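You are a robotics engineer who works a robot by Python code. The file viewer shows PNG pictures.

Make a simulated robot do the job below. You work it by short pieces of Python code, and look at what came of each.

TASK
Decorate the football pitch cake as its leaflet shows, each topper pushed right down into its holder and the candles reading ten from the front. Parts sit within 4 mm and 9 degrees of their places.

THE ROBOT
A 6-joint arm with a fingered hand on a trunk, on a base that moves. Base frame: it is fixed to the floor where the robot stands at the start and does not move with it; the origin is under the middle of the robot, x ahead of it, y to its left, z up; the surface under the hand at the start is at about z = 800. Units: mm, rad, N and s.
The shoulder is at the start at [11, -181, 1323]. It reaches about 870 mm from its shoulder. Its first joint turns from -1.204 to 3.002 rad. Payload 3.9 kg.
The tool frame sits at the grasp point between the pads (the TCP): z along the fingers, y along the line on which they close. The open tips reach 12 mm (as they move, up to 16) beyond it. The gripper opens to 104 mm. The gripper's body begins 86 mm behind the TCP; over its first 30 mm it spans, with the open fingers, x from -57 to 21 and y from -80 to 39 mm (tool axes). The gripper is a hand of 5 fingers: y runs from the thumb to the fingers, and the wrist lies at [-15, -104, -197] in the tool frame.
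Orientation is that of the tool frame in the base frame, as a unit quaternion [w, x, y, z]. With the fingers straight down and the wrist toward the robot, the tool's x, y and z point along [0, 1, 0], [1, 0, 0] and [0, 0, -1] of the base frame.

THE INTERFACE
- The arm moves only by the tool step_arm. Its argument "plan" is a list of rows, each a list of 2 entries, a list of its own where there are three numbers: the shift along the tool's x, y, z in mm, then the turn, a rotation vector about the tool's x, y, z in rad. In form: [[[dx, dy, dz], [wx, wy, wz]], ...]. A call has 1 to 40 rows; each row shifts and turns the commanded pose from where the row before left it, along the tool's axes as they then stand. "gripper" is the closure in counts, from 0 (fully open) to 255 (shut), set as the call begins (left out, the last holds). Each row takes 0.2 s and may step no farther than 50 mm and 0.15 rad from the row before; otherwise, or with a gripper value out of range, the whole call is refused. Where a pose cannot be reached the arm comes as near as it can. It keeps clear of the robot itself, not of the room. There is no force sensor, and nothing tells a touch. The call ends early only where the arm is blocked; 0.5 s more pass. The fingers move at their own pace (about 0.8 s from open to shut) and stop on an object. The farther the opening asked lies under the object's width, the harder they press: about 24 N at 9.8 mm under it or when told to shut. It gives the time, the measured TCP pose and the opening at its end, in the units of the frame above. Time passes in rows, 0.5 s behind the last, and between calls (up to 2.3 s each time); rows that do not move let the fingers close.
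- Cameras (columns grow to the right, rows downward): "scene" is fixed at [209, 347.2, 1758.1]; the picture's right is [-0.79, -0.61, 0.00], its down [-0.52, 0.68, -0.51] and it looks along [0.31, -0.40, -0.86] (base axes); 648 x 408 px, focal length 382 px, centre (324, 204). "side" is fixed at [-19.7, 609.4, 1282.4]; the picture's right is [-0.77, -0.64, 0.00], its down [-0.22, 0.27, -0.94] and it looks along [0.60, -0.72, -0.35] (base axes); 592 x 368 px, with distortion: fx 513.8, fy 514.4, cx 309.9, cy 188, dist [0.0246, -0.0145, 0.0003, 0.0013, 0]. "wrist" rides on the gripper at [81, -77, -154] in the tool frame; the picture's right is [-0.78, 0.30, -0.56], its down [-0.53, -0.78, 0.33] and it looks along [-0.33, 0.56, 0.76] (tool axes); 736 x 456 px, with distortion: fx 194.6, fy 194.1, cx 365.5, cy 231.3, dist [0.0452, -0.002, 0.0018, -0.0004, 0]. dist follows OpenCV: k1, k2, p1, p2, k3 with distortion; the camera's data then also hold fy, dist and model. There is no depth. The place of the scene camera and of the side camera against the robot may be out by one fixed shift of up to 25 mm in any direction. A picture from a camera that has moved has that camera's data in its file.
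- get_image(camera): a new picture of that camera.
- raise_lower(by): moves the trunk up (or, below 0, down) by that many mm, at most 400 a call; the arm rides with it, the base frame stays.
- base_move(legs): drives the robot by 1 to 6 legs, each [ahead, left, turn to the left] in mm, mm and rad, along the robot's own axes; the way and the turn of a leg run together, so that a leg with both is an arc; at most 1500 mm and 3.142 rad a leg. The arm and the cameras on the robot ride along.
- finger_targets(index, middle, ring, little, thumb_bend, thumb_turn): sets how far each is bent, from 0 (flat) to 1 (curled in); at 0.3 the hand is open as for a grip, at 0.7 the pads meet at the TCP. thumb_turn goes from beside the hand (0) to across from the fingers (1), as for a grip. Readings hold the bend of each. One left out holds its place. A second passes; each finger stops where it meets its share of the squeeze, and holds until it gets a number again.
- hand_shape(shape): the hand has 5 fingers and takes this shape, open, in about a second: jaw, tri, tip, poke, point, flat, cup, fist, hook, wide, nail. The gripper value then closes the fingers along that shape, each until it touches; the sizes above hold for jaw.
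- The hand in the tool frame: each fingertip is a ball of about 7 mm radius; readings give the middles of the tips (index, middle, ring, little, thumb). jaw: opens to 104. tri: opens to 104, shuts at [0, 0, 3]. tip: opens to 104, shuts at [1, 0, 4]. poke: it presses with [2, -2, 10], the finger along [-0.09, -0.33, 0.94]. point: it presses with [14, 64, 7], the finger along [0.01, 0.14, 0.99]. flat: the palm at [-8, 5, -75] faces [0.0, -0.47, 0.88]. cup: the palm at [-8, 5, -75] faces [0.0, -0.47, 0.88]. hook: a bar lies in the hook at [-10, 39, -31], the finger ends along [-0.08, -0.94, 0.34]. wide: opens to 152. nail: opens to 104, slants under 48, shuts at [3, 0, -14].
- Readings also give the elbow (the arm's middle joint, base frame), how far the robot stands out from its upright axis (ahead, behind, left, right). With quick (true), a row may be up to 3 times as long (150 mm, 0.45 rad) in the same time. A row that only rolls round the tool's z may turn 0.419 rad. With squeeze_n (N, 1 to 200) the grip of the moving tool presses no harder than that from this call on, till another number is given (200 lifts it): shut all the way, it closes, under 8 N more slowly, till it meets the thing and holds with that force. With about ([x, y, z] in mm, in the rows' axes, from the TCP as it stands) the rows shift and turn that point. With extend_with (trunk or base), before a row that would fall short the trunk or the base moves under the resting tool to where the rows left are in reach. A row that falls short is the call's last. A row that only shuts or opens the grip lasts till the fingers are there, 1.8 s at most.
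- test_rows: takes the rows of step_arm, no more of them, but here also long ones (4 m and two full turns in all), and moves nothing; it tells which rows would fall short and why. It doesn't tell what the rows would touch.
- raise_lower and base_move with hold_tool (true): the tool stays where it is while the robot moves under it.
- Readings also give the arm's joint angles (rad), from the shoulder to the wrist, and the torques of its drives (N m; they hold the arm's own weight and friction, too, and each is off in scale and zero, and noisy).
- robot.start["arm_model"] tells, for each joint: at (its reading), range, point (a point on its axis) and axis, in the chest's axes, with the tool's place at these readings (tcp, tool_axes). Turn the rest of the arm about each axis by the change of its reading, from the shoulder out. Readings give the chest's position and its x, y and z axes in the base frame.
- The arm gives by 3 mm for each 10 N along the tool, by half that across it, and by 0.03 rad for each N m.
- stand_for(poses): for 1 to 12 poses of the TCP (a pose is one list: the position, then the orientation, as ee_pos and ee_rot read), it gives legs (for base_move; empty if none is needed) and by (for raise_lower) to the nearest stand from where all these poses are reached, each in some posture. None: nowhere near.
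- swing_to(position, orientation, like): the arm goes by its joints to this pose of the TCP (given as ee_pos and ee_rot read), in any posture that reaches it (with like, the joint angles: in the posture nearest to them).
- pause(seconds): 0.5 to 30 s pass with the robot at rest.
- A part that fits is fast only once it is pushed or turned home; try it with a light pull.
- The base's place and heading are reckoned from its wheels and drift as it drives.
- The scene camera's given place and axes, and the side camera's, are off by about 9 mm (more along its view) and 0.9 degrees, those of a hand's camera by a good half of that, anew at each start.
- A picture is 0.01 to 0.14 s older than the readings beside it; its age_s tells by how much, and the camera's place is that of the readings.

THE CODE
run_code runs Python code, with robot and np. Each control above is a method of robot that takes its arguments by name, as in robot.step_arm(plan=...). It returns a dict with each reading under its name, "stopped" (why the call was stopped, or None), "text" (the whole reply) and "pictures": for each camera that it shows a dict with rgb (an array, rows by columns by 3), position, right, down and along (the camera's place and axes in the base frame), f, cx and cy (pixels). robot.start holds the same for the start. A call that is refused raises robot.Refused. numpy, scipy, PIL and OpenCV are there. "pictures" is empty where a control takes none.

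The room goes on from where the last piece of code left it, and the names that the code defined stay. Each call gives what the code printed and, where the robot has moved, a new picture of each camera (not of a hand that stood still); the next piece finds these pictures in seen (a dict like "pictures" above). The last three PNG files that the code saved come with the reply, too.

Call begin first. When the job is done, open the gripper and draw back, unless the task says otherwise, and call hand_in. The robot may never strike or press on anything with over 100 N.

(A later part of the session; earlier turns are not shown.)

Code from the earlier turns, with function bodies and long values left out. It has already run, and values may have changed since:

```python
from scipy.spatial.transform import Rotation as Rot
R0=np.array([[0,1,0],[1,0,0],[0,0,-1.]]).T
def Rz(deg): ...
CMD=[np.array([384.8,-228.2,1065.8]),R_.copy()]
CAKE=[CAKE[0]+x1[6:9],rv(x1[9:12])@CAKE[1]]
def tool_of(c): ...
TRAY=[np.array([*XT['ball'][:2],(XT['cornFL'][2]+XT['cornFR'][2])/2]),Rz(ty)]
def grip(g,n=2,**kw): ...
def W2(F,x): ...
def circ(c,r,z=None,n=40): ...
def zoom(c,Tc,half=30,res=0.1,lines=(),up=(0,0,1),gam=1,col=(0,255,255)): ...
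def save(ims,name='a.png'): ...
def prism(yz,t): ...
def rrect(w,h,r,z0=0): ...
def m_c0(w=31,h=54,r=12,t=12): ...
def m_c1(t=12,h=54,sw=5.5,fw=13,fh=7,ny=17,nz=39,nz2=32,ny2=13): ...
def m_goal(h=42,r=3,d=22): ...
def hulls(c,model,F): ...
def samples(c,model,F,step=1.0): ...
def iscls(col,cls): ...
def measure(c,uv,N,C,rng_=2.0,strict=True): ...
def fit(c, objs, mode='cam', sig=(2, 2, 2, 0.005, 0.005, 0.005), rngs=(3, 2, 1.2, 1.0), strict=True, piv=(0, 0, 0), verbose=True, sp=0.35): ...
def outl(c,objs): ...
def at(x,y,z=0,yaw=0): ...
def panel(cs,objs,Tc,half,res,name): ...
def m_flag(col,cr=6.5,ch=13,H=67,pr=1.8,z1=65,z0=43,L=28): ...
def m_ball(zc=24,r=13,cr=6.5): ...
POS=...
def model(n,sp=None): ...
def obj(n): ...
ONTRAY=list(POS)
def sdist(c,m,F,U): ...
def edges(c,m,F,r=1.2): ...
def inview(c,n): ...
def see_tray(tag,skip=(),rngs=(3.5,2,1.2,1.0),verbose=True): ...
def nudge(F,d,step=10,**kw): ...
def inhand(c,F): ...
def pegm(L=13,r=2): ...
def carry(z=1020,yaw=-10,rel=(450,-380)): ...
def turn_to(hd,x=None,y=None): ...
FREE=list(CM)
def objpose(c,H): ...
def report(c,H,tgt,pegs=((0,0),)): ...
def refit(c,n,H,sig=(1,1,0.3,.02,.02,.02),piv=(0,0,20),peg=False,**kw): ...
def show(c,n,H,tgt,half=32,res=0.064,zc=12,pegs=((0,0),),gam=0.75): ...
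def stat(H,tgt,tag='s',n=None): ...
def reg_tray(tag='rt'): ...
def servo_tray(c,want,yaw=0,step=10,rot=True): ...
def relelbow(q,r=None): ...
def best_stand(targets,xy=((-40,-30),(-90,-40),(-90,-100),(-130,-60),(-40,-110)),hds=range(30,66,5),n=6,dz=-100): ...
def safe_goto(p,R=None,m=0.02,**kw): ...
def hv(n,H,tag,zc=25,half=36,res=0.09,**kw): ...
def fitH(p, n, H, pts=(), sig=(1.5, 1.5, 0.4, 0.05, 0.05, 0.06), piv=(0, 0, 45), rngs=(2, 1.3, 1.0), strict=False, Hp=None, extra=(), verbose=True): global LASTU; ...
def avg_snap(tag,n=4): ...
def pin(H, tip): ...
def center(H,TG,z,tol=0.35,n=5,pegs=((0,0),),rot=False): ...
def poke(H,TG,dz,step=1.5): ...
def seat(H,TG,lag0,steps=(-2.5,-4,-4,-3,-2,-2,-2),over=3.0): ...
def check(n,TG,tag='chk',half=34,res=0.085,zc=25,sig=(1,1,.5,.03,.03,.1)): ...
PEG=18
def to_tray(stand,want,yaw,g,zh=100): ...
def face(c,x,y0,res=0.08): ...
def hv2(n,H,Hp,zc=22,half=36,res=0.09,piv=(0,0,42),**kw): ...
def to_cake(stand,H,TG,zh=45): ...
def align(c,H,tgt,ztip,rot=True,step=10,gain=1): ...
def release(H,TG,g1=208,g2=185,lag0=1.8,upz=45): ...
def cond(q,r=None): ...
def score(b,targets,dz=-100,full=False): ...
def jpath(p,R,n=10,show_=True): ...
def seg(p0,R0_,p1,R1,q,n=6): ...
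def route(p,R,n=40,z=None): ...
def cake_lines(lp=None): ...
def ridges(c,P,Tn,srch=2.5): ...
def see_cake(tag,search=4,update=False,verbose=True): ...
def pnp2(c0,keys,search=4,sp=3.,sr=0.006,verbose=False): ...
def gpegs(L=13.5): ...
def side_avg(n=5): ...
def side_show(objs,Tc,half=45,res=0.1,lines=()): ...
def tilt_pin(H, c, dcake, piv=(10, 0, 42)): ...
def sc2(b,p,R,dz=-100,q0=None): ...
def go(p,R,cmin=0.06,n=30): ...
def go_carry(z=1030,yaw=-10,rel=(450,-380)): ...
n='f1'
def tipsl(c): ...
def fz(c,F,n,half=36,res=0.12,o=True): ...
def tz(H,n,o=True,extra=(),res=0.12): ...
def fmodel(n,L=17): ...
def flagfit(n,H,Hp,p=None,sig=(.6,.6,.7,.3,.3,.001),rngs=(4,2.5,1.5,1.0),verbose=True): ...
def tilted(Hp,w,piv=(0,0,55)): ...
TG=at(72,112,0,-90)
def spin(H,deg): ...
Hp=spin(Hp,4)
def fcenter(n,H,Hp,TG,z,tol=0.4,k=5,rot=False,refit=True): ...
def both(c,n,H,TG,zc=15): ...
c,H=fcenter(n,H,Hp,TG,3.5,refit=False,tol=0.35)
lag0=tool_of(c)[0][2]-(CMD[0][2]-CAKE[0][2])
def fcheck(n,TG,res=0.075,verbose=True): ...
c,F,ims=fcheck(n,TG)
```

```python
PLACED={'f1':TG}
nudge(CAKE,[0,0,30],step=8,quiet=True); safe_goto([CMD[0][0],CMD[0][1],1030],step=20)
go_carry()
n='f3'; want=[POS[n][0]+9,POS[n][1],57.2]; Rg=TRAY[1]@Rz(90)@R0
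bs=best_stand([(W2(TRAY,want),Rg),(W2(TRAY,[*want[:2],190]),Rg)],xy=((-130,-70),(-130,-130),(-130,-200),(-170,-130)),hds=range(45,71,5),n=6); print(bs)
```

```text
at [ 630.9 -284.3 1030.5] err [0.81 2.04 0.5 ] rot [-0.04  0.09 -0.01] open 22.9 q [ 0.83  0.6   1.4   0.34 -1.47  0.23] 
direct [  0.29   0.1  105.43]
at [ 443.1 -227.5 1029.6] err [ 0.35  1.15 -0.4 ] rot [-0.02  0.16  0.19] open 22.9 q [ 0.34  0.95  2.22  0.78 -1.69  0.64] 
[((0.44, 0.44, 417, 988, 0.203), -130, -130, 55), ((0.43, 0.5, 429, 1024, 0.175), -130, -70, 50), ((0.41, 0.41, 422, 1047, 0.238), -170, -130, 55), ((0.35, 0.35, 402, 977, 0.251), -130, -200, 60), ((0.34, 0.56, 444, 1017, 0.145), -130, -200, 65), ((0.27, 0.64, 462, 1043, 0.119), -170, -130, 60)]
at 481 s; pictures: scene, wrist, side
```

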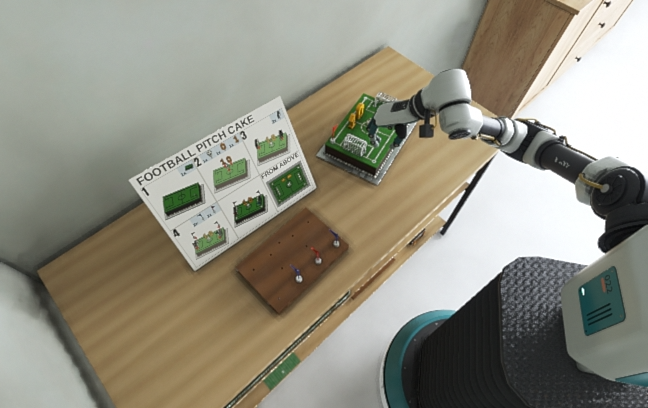

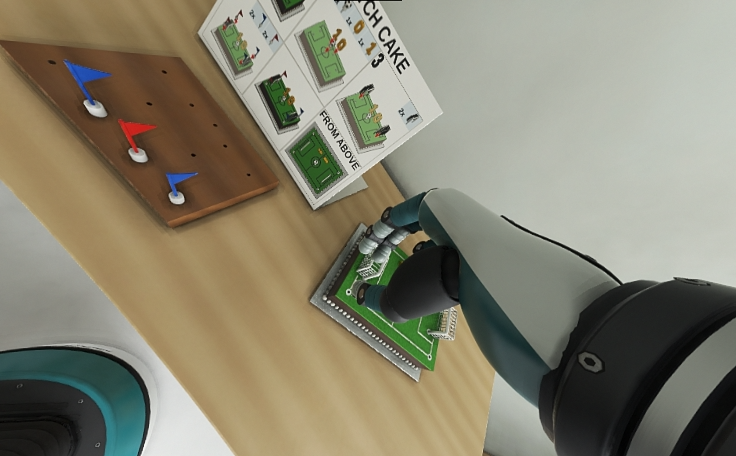

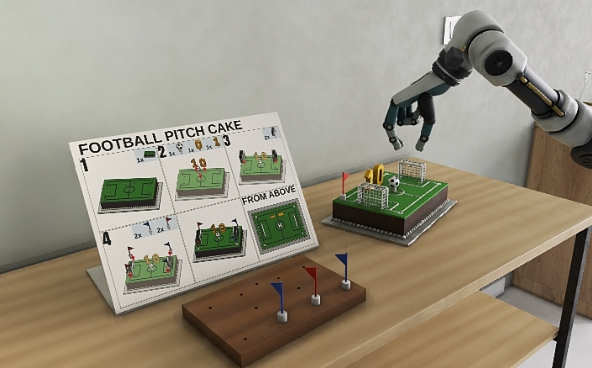

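```python
r=turn_to(54,-130,-120); print(r['stopped']); grip(190)
go(W2(TRAY,[*want[:2],170]),Rg); safe_goto(W2(TRAY,[*want[:2],115]),step=20)
c=reg_tray(); c=see_tray('t')
servo_tray(c,[*want[:2],84],90); c=see_tray('t')
save([zoom(c,W2(obj(n)[1],[5,0,35]),50,0.12,outl(c,[obj(n)]),gam=.8)[0]],'s.png')
```

```text
base [-135.6 -120.2] 54.14451163986279 tcp [ 439.6   27.8 1030.1] cmd diff [3.63 5.86 0.1 ] [-0.11  0.04  0.21]
None
open 24.7 tips [[8.9, 19.6, 4.6], [-8.3, 19.4, 3.5], [-25.3, -6.7, -54.5], [-35.8, -8.0, -62.0], [-1.4, -21.2, 2.9]] bend [0.6, 0.6, 0.95, 0.96, 0.61, 1.0]
direct [  0.31   0.11 224.8 ]
at [449.3  64.  996.2] err [1.22 0.87 0.39] rot [ 0.09 -0.35 -0.05] open 24.7 q [ 0.44  0.87  1.97  1.11 -1.55 -0.09] 
at [448.3  65.5 940. ] err [ 0.22  2.37 -0.81] rot [-0.02 -0.34 -0.05] open 24.7 q [ 0.33  0.82  1.93  1.04 -1.45 -0.16] 
fit n 281 mad 0.14 d [ 1.08 -0.42  0.16] [-0.12 -0.23  0.14] bias 0.06
tray [556.9   82.24 825.19] -8.11923276701444 shift [-0.9  -0.3  -0.63]
fit n 281 mad 0.14 d [ 0.03 -0.3  -0.48] [-0.09 -0.2   0.04] bias 0.06
tool in tray [-104.94  -32.21  115.38] yaw 90.01 z axis [  0.1   -0.22 -57.3 ]
fit n 323 mad 0.15 d [ 0.8  -0.45 -0.25] [ 0.09 -0.24 -0.01] bias 0.05
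tool in tray [-104.92  -35.08   84.14] yaw 90.06 z axis [  0.07  -0.22 -57.3 ]
at 489 s; pictures: scene, wrist, side, r.png, s.png
```

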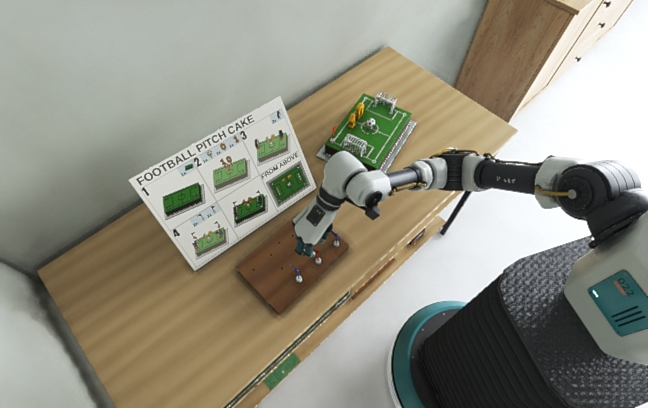

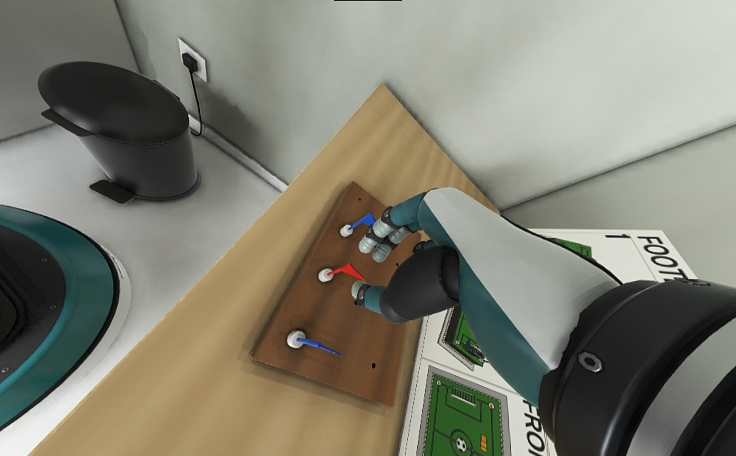

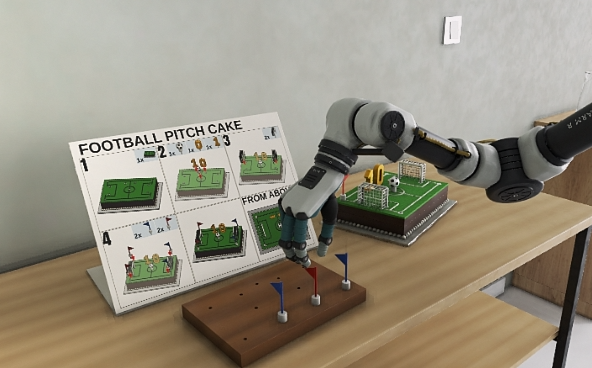

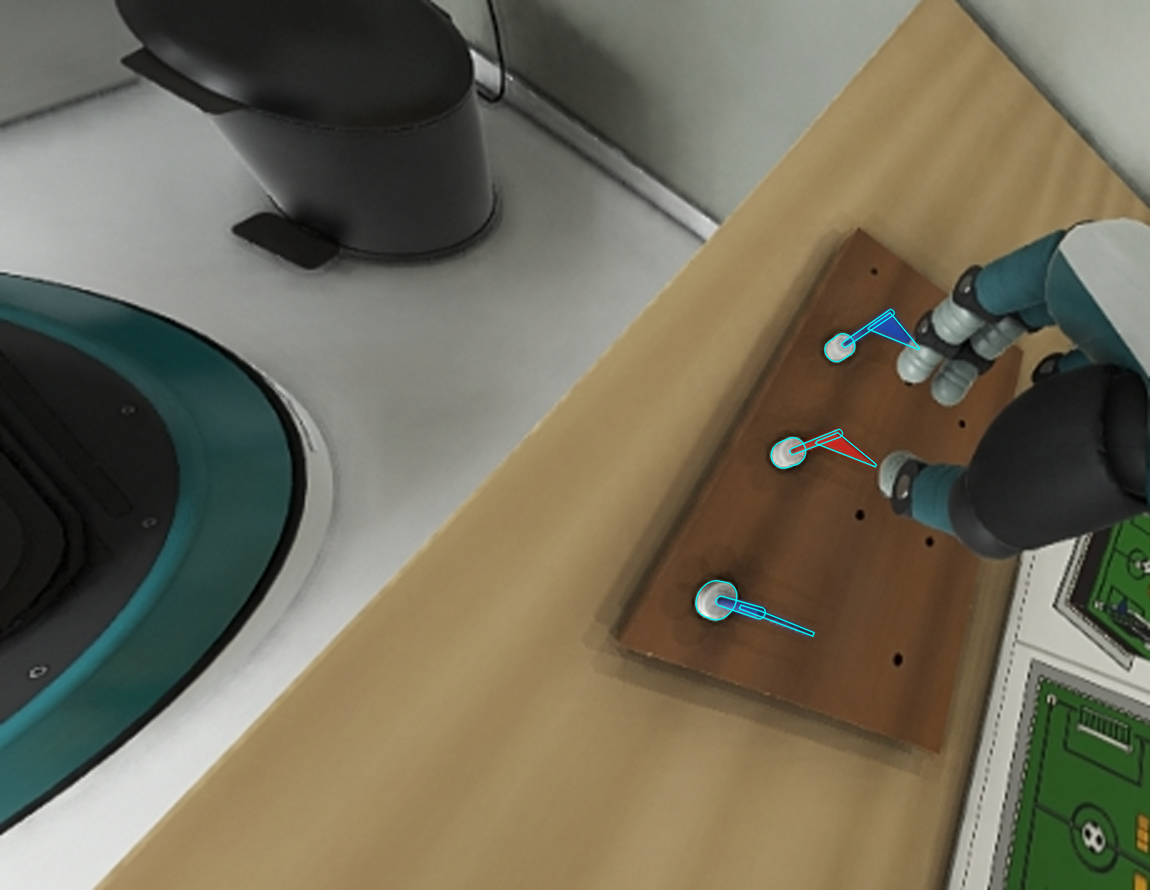

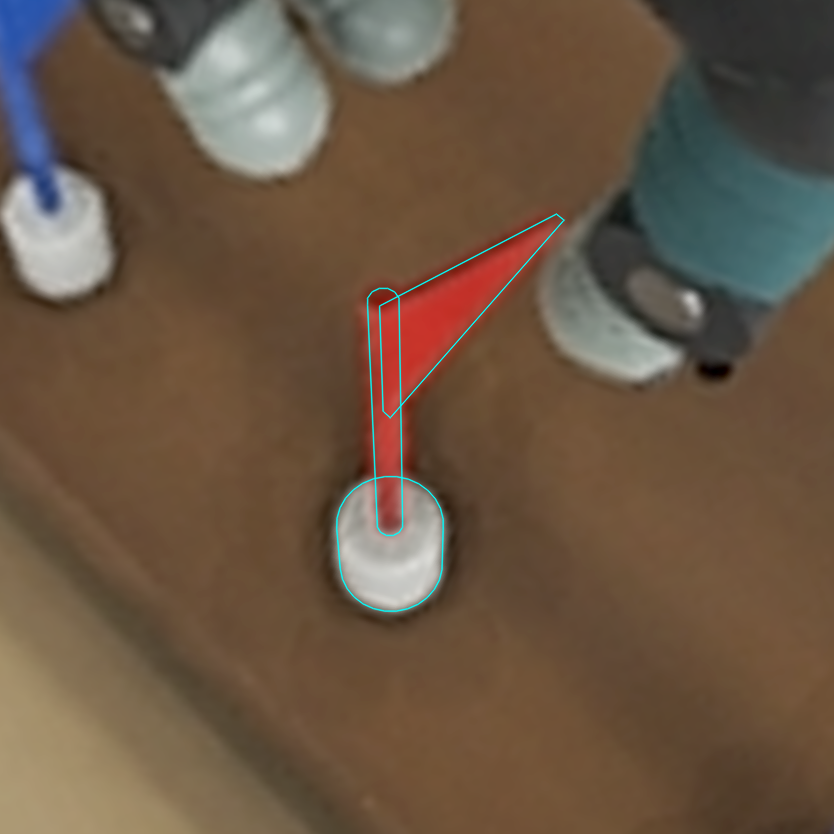

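```python
def pick_flag(c,n,want,yaw):
    servo_tray(c,[*want[:2],67],yaw,step=6); c=see_tray('t',verbose=False)
    servo_tray(c,want,yaw,step=4,rot=False); c=see_tray('t',verbose=False)
    e=np.array(want)-tool_of(c)[0]
    if np.linalg.norm(e)>1.0: nudge(TRAY,0.7*e,quiet=True); c=see_tray('t',verbose=False)
    H0=inhand(c,obj(n)[1]); print('H0',H0[0]); ims=[tz(H0,n)]
    for g in (212,230,242): grip(g,n=2,squeeze_n=6)
    grip(255,n=4,squeeze_n=6)
    H=flagfit(n,H0,H0); ims.append(tz(H,n)); return H0,H,ims
H0,H,ims=pick_flag(c,n,want,90)
nudge(TRAY,[0,0,8],step=2.5,quiet=True); H=flagfit(n,H,H0)
nudge(TRAY,[0,0,16],step=3,quiet=True); nudge(TRAY,[0,0,12],step=5,quiet=True)
Hp=H0; H=flagfit(n,tilted(Hp,[6,0,0]),Hp,rngs=(6,4,2.5,1.5,1)); ims.append(tz(H,n,extra=pegm(17)))
save(ims,'s.png')
```

```text
tool in tray [-106.    -35.31   67.51] yaw 90.06 z axis [ -0.33   0.08 -57.3 ]
tool in tray [-106.26  -35.26   57.82] yaw 90.08 z axis [ -0.3    0.12 -57.3 ]
H0 [ 8.26  0.26 57.86]
open 16.1 tips [[9.2, 14.5, 4.7], [-9.8, 15.7, 4.1], [-25.0, -6.1, -56.0], [-35.8, -8.0, -62.0], [-0.1, -16.2, 3.3]] bend [0.63, 0.63, 0.96, 0.97, 0.64, 1.0]
open 12.2 tips [[9.1, 11.7, 4.3], [-9.3, 12.0, 4.5], [-25.0, -6.1, -56.0], [-36.5, -8.1, -62.4], [-0.1, -13.5, 2.9]] bend [0.67, 0.66, 0.95, 0.96, 0.65, 1.0]
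open 6.1 tips [[9.0, 9.5, 3.6], [-8.7, 9.6, 4.4], [-25.1, -7.0, -56.8], [-36.0, -7.7, -63.3], [-0.3, -8.4, 1.0]] bend [0.69, 0.69, 0.96, 0.97, 0.67, 1.0]
open 0.0 tips [[9.1, 5.9, 3.7], [-8.8, 5.2, 4.0], [-23.6, -5.6, -63.4], [-36.6, -6.4, -69.8], [0.6, -7.5, 2.1]] bend [0.7, 0.71, 1.0, 1.0, 0.7, 1.0]
flag n 77 mad 0.07 d [-0.68 -0.85  0.19] rot [-0.31 -0.08  0.  ] bias -0.01 tip [ 7.39 -0.23 76.05] [9.1, 5.9, 3.7] [-8.8, 5.2, 4.0] [0.6, -7.5, 2.1]
flag n 82 mad 0.08 d [-0.58 -1.06  0.34] rot [-0.81 -0.03  0.  ] bias 0.01 tip [ 7.55  0.19 76.19] [9.1, 5.9, 3.7] [-8.8, 5.2, 4.0] [0.6, -7.5, 2.1]
flag n 90 mad 0.12 d [-0.76 -1.81  0.49] rot [ 1.21  0.42 -0.  ] bias 0.09 tip [ 7.95 -3.13 76.33] [9.1, 5.9, 3.7] [-8.8, 5.2, 4.0] [0.6, -7.5, 2.1]
at 502 s; pictures: scene, wrist, side, s.png
```

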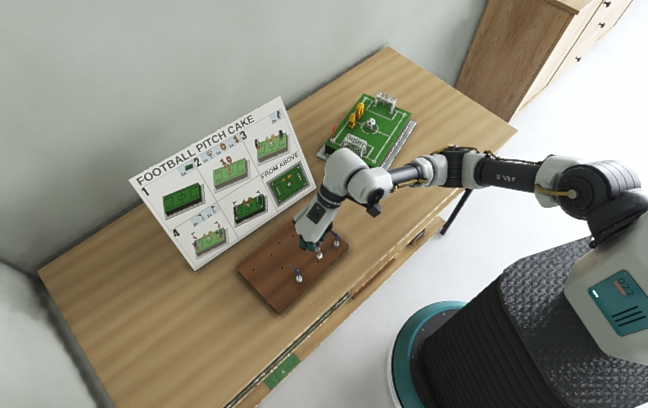

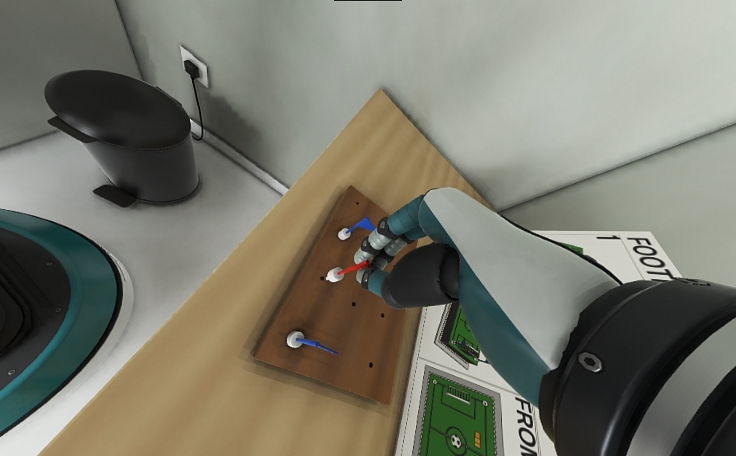

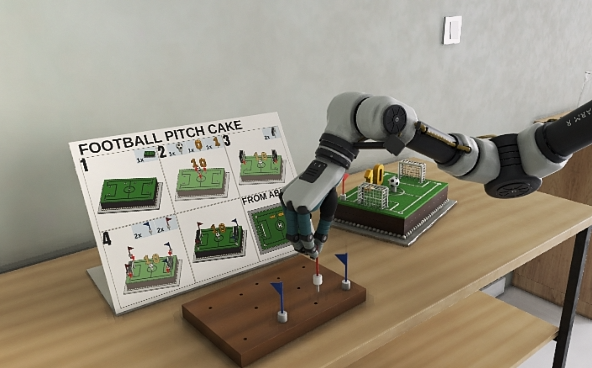

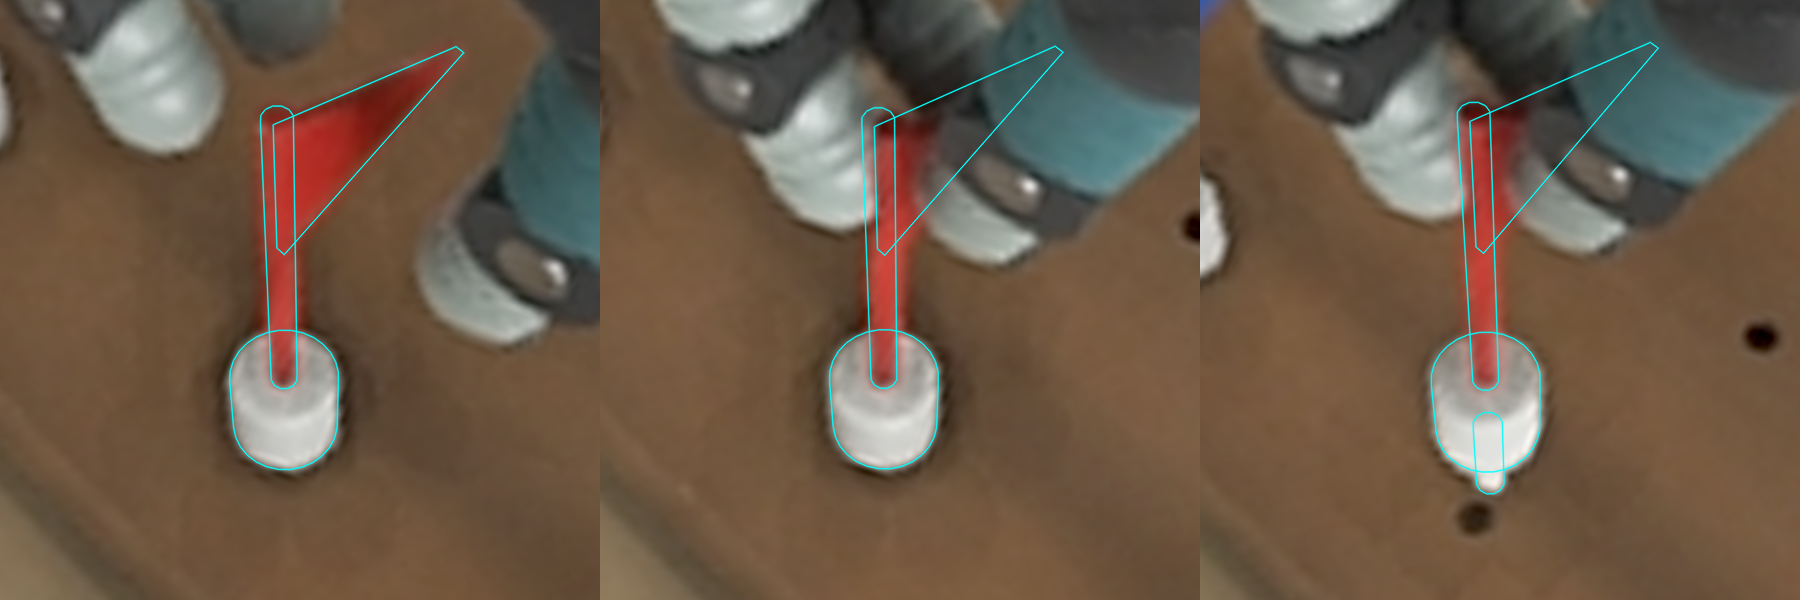

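```python
ONTRAY.remove(n); Hp=spin([H0[0]+[-0.5,-1.6,0],H0[1]],2); H=spin(H,2)
TG=at(-72,112,0,-90)
safe_goto([CMD[0][0],CMD[0][1],1030],step=15); H=flagfit(n,H,Hp)
Rt=CAKE[1]@TG[1]@H[1].T; pt=W2(CAKE,TG[0])-Rt@H[0]
bs=best_stand([(pt,Rt),(pt+[0,0,110],Rt)],xy=((-130,-70),(-170,-70),(-170,-120),(-200,-80)),hds=range(5,41,5),n=6); print(bs)
go_carry()
```

```text
at [ 447.6   60.9 1030.3] err [ 1.41 -0.38  0.3 ] rot [-0.1  -0.01  0.02] open 0.0 q [ 0.51  0.92  1.98  1.18 -1.59 -0.05] 
flag n 89 mad 0.12 d [ 0.02 -0.98  0.45] rot [ 2.03 -0.98  0.  ] bias 0.14 tip [ 6.44 -4.94 76.24] [9.1, 5.9, 3.7] [-8.8, 5.2, 4.0] [0.8, -6.4, 4.0]
[((0.43, 0.49, 439, 1271, 0.173), -170, -70, 25), ((0.43, 0.43, 350, 1319, 0.393), -200, -80, 5), ((0.42, 0.42, 423, 1265, 0.249), -200, -80, 25), ((0.39, 0.39, 361, 1291, 0.403), -200, -80, 10), ((0.37, 0.37, 395, 1257, 0.326), -200, -80, 20), ((0.36, 0.36, 410, 1204, 0.199), -130, -70, 20)]
direct [  0.26   0.07 229.85]
at [ 437.2   21.2 1030.2] err [ 1.33 -0.74  0.2 ] rot [0.   0.   0.21] open 0.0 q [ 0.27  1.06  2.25  0.83 -1.6   0.72]
at 506 s; pictures: scene, wrist, side
```

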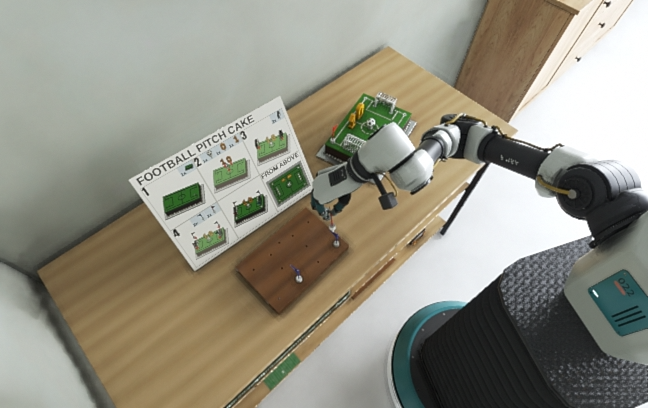

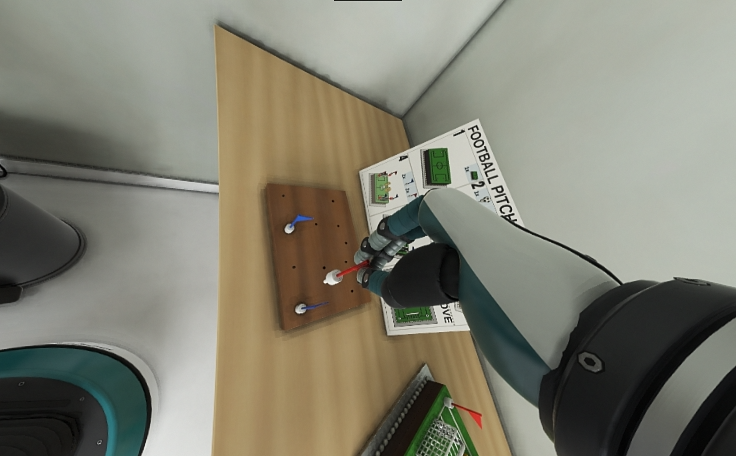

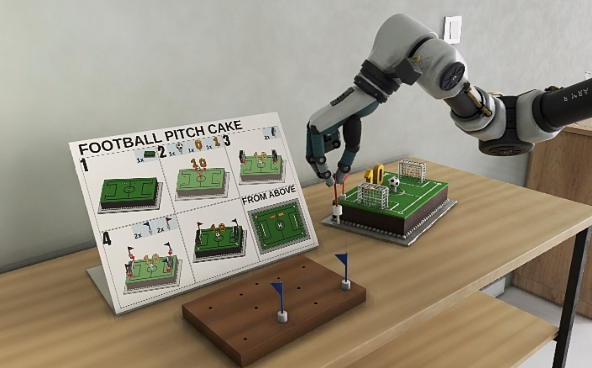

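```python
def hover_cake(n,H,Hp,TG,stand,ring):
    r=turn_to(stand[2],stand[0],stand[1]); assert not r or not r['stopped']; H=flagfit(n,H,Hp)
    Rt=CAKE[1]@TG[1]@H[1].T; pt=W2(CAKE,TG[0])-Rt@H[0]
    go([pt[0],pt[1],1030],Rt); safe_goto(pt+[0,0,PEG+65],step=15)
    if ring in FREE: FREE.remove(ring)
    c=see_cake('k1',search=14,update=True); H=flagfit(n,H,Hp); report(c,H,TG)
    save([show(c,n,H,TG,half=70,res=0.16,zc=0)],'s.png'); return c,H
c,H=hover_cake(n,H,Hp,TG,(-135,-70,20),'FL')
```

```text
base [-135.9  -68.6] 19.709748152500318 tcp [ 416.  -280.3 1031.7] cmd diff [ 0.11 -5.73  1.7 ] [ 0.01 -0.16 -0.22]
flag n 58 mad 0.10 d [-0.85 -0.71 -0.29] rot [ 4.99  1.22 -0.  ] bias 0.12 tip [ 8.37 -8.44 75.28] [9.1, 5.9, 3.7] [-9.5, 5.9, 3.9] [0.8, -6.4, 4.0]
direct [  0.29   0.09 197.  ]
at [ 490.7 -297.3 1027.5] err [-0.06 -0.02 -2.5 ] rot [ 0.04 -0.13  0.15] open 0.0 q [ 0.5   0.73  1.98  0.5  -1.67  0.45] 
at [ 490.5 -297.   995.9] err [-0.26  0.28 -1.86] rot [ 0.04 -0.13  0.15] open 0.0 q [ 0.42  0.72  1.97  0.48 -1.59  0.46] 
pnp2 ['FR'] 135 mad 0.06 shift [ 0.27  0.34 -0.34]
cake [ 570.24 -395.71  857.25] 5.2567730996901085
tool in cake [-68.68 105.66 140.73] yaw -1.74 z axis [  5.13  -1.08 -57.06]
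flag n 73 mad 0.27 d [-0.82 -0.19 -0.46] rot [5.96 1.08 0.  ] bias 0.11 tip [ 8.23 -9.15 74.99] [9.1, 5.9, 3.7] [-9.5, 5.9, 3.9] [0.8, -6.4, 4.0]
  base [ 1.47  0.78 83.1 ] tips [array([ 1.19,  0.75, 65.1 ])] rot [-0.11  0.91  0.32]
at 512 s; pictures: scene, wrist, side, s.png
```

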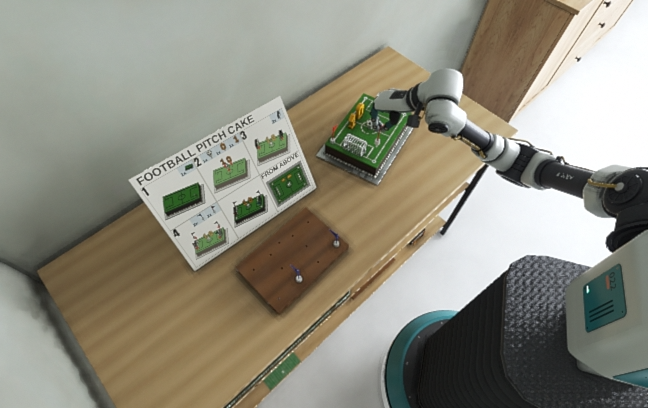

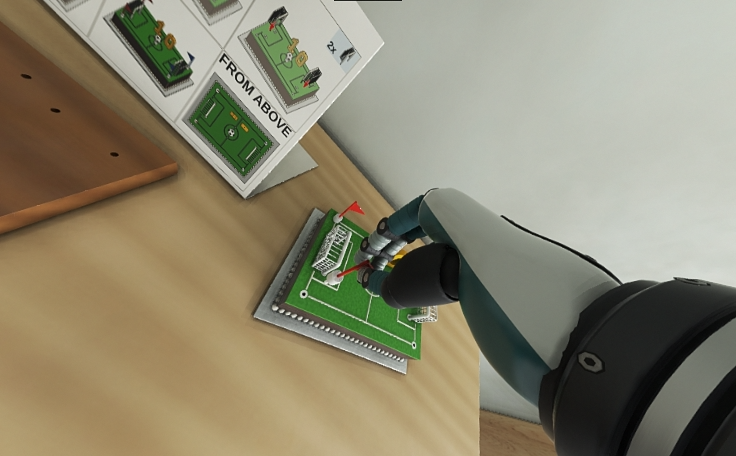

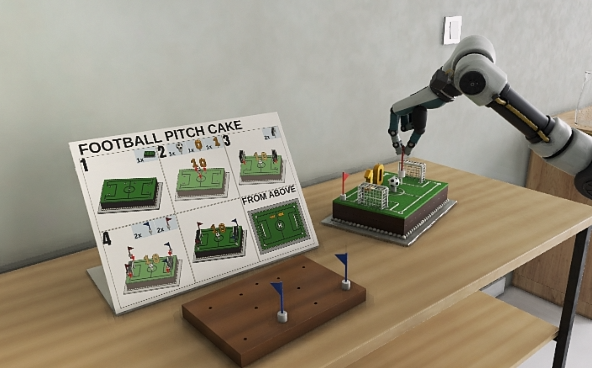

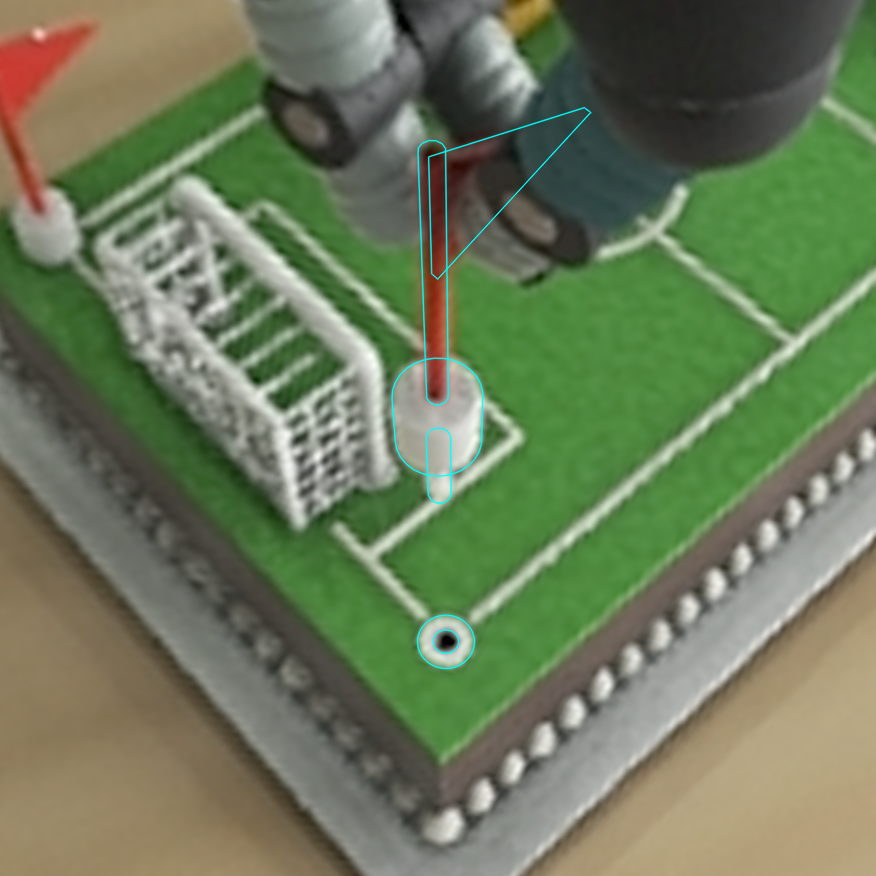

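```python
c,H=fcenter(n,H,Hp,TG,28,rot=True,tol=0.8)
c,H=fcenter(n,H,Hp,TG,18,rot=True,tol=0.6); flagfit(n,H,Hp)
both(c,n,H,TG,zc=0)
```

```text
err [-0.97  0.66 27.28] tip in hand [ 8.26 -9.31 74.94]
   err [ 0.92  0.14 28.1 ] tip in hand [ 7.74 -8.06 75.69]
   err [ 0.04  0.04 28.03] tip in hand [ 7.75 -8.07 75.65]
  base [-0.43  0.21 46.03] tips [array([ 0.01,  0.06, 28.04])] rot [-0.46 -1.41 -0.23]
   err [ 0.71 -0.23 18.74] tip in hand [ 7.75 -8.09 75.64]
   err [ 0.11 -0.55 17.71] tip in hand [ 8.22 -8.2  75.79]
  base [ 0.06 -0.56 35.65] tips [array([ 0.16, -0.57, 17.65])] rot [-0.05 -0.31  0.32]
flag n 93 mad 0.13 d [-0.35 -1.09  0.23] rot [4.47 0.68 0.  ] bias 0.12 tip [ 8.19 -8.16 75.86] [9.1, 5.9, 3.7] [-7.6, 4.9, 4.0] [0.8, -6.4, 4.0]
at 515 s; pictures: scene, wrist, side, s.png, s2.png
```

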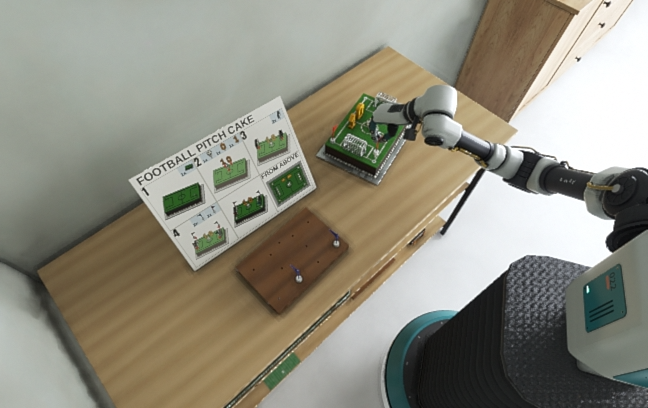

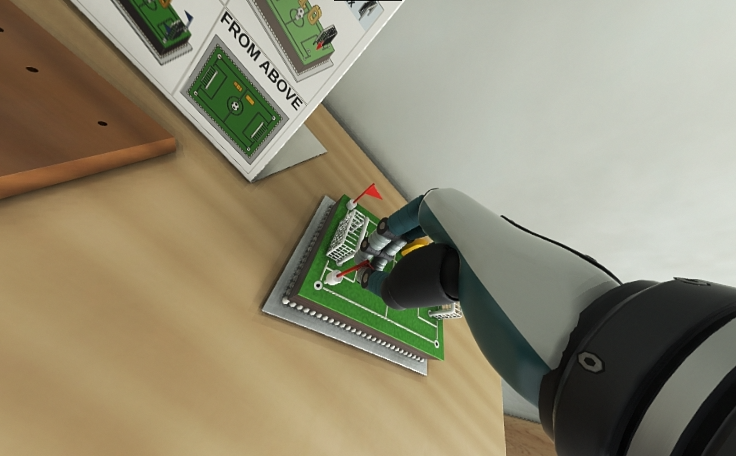

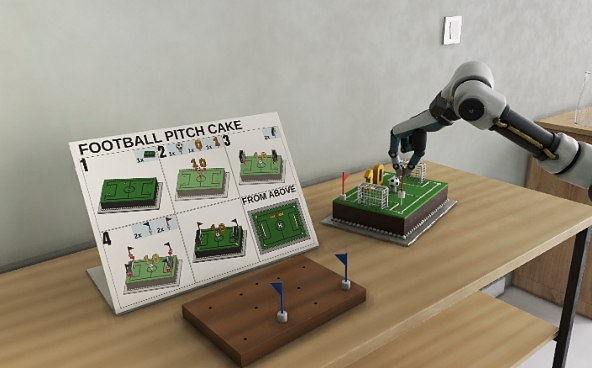

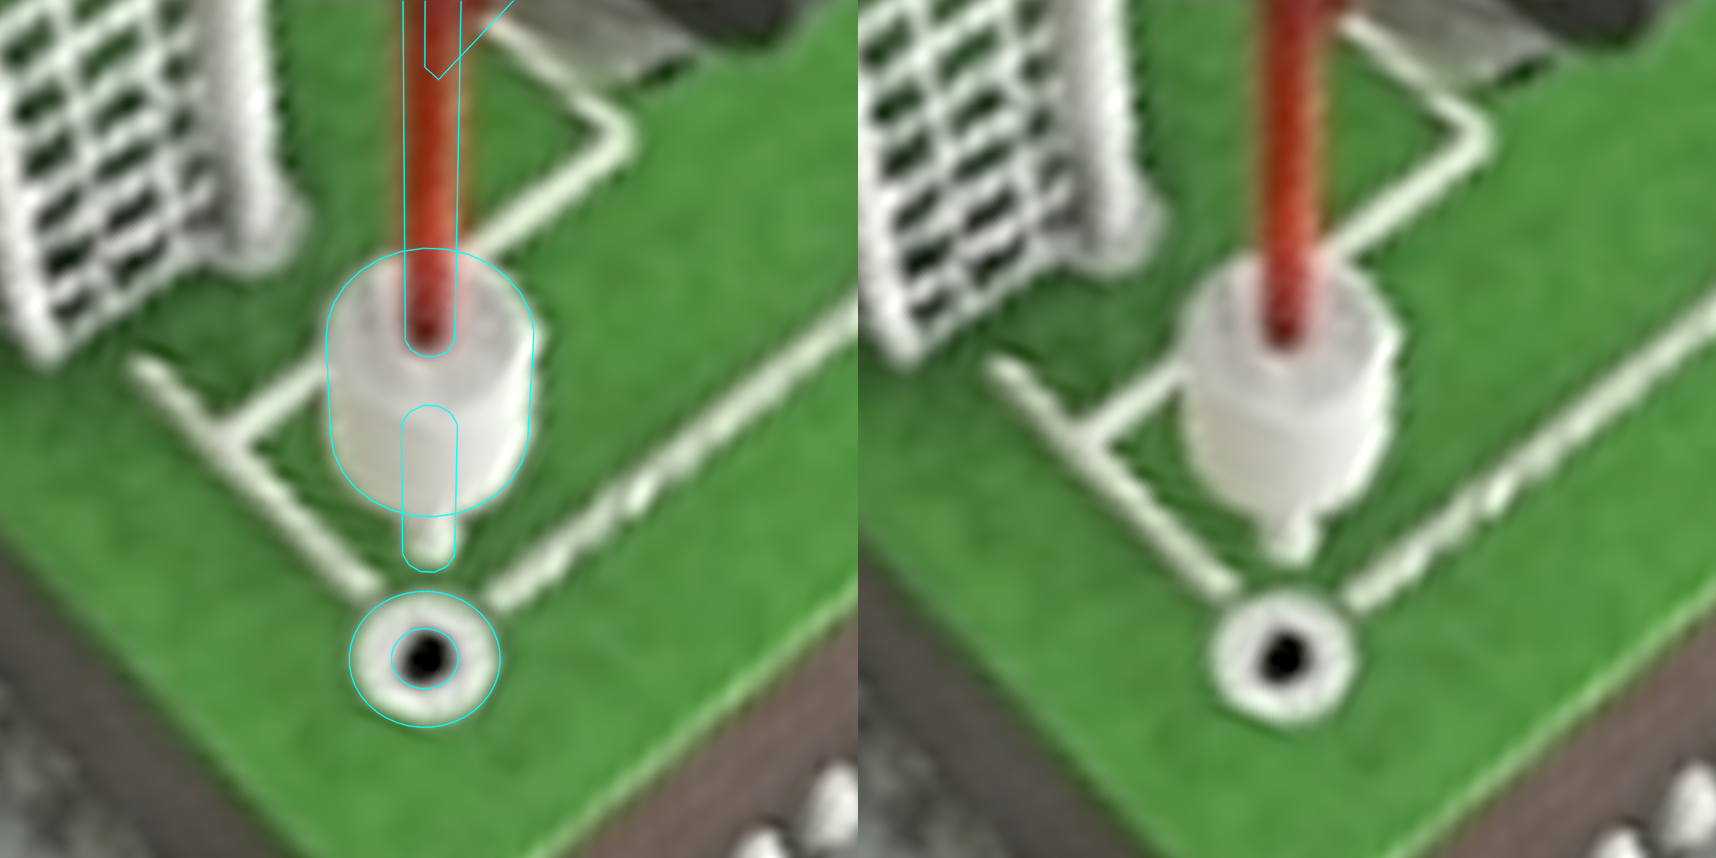

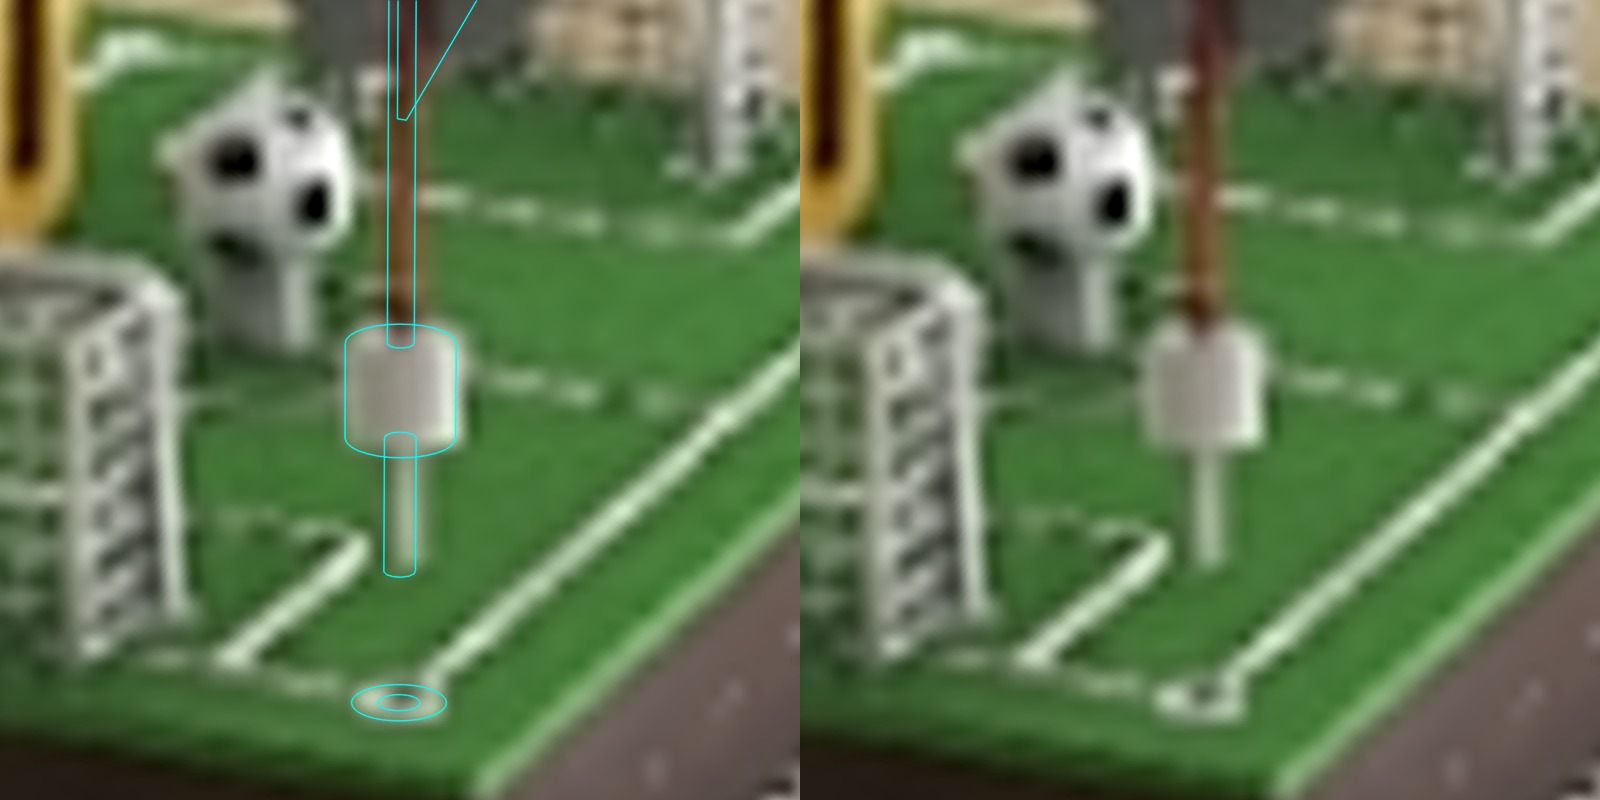

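```python
def enter(n,H,Hp,TG):
    c,H=fcenter(n,H,Hp,TG,3.0,refit=False,tol=0.4)
    ims=[show(c,n,H,TG,half=24,res=0.08,zc=5)]
    lag0=tool_of(c)[0][2]-(CMD[0][2]-CAKE[0][2]); print(lag0)
    c,lag=poke(H,TG,-2.2); c,lag=poke(H,TG,-2.2); ims.append(show(c,n,H,TG,half=24,res=0.08,zc=5))
    if lag-lag0<1.5: c,lag=poke(H,TG,-2.2)
    ims.append(show(c,n,H,TG,half=24,res=0.08,zc=5)); save(ims,'s.png')
    F=objpose(c,H); save([side_show([(model(n)+pegm(18),F)],W2(F,[0,0,20]),half=55,res=0.14,lines=[circ(TG[0],r) for r in(2.65,6)])],'s2.png'); return c,lag0
c,lag0=enter(n,H,Hp,TG)
```

```text
err [-0.62  0.47  3.4 ] tip in hand [ 8.2  -8.16 75.86]
   err [-0.04 -0.11  1.98] tip in hand [ 8.2  -8.16 75.86]
   err [0.83 0.37 3.34] tip in hand [ 8.2  -8.16 75.86]
   err [-0.21  0.45  3.85] tip in hand [ 8.2  -8.16 75.86]
   err [-0.11  0.18  2.8 ] tip in hand [ 8.2  -8.16 75.86]
  base [-0.2   0.21 20.8 ] tips [array([-0.11,  0.18,  2.8 ])] rot [-0.09 -0.3   0.26]
0.23189446062002617
tip [-0.41 -0.82  0.51] lag 0.1 tq [13.92  5.31  1.08] 0.0
tip [ 0.12 -0.86 -1.54] lag 0.3 tq [13.97  5.5   1.13] 0.0
tip [ 0.62 -0.61 -3.51] lag 0.5 tq [13.83  5.28  1.05] 0.0
at 520 s; pictures: scene, wrist, side, s.png, s2.png
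```

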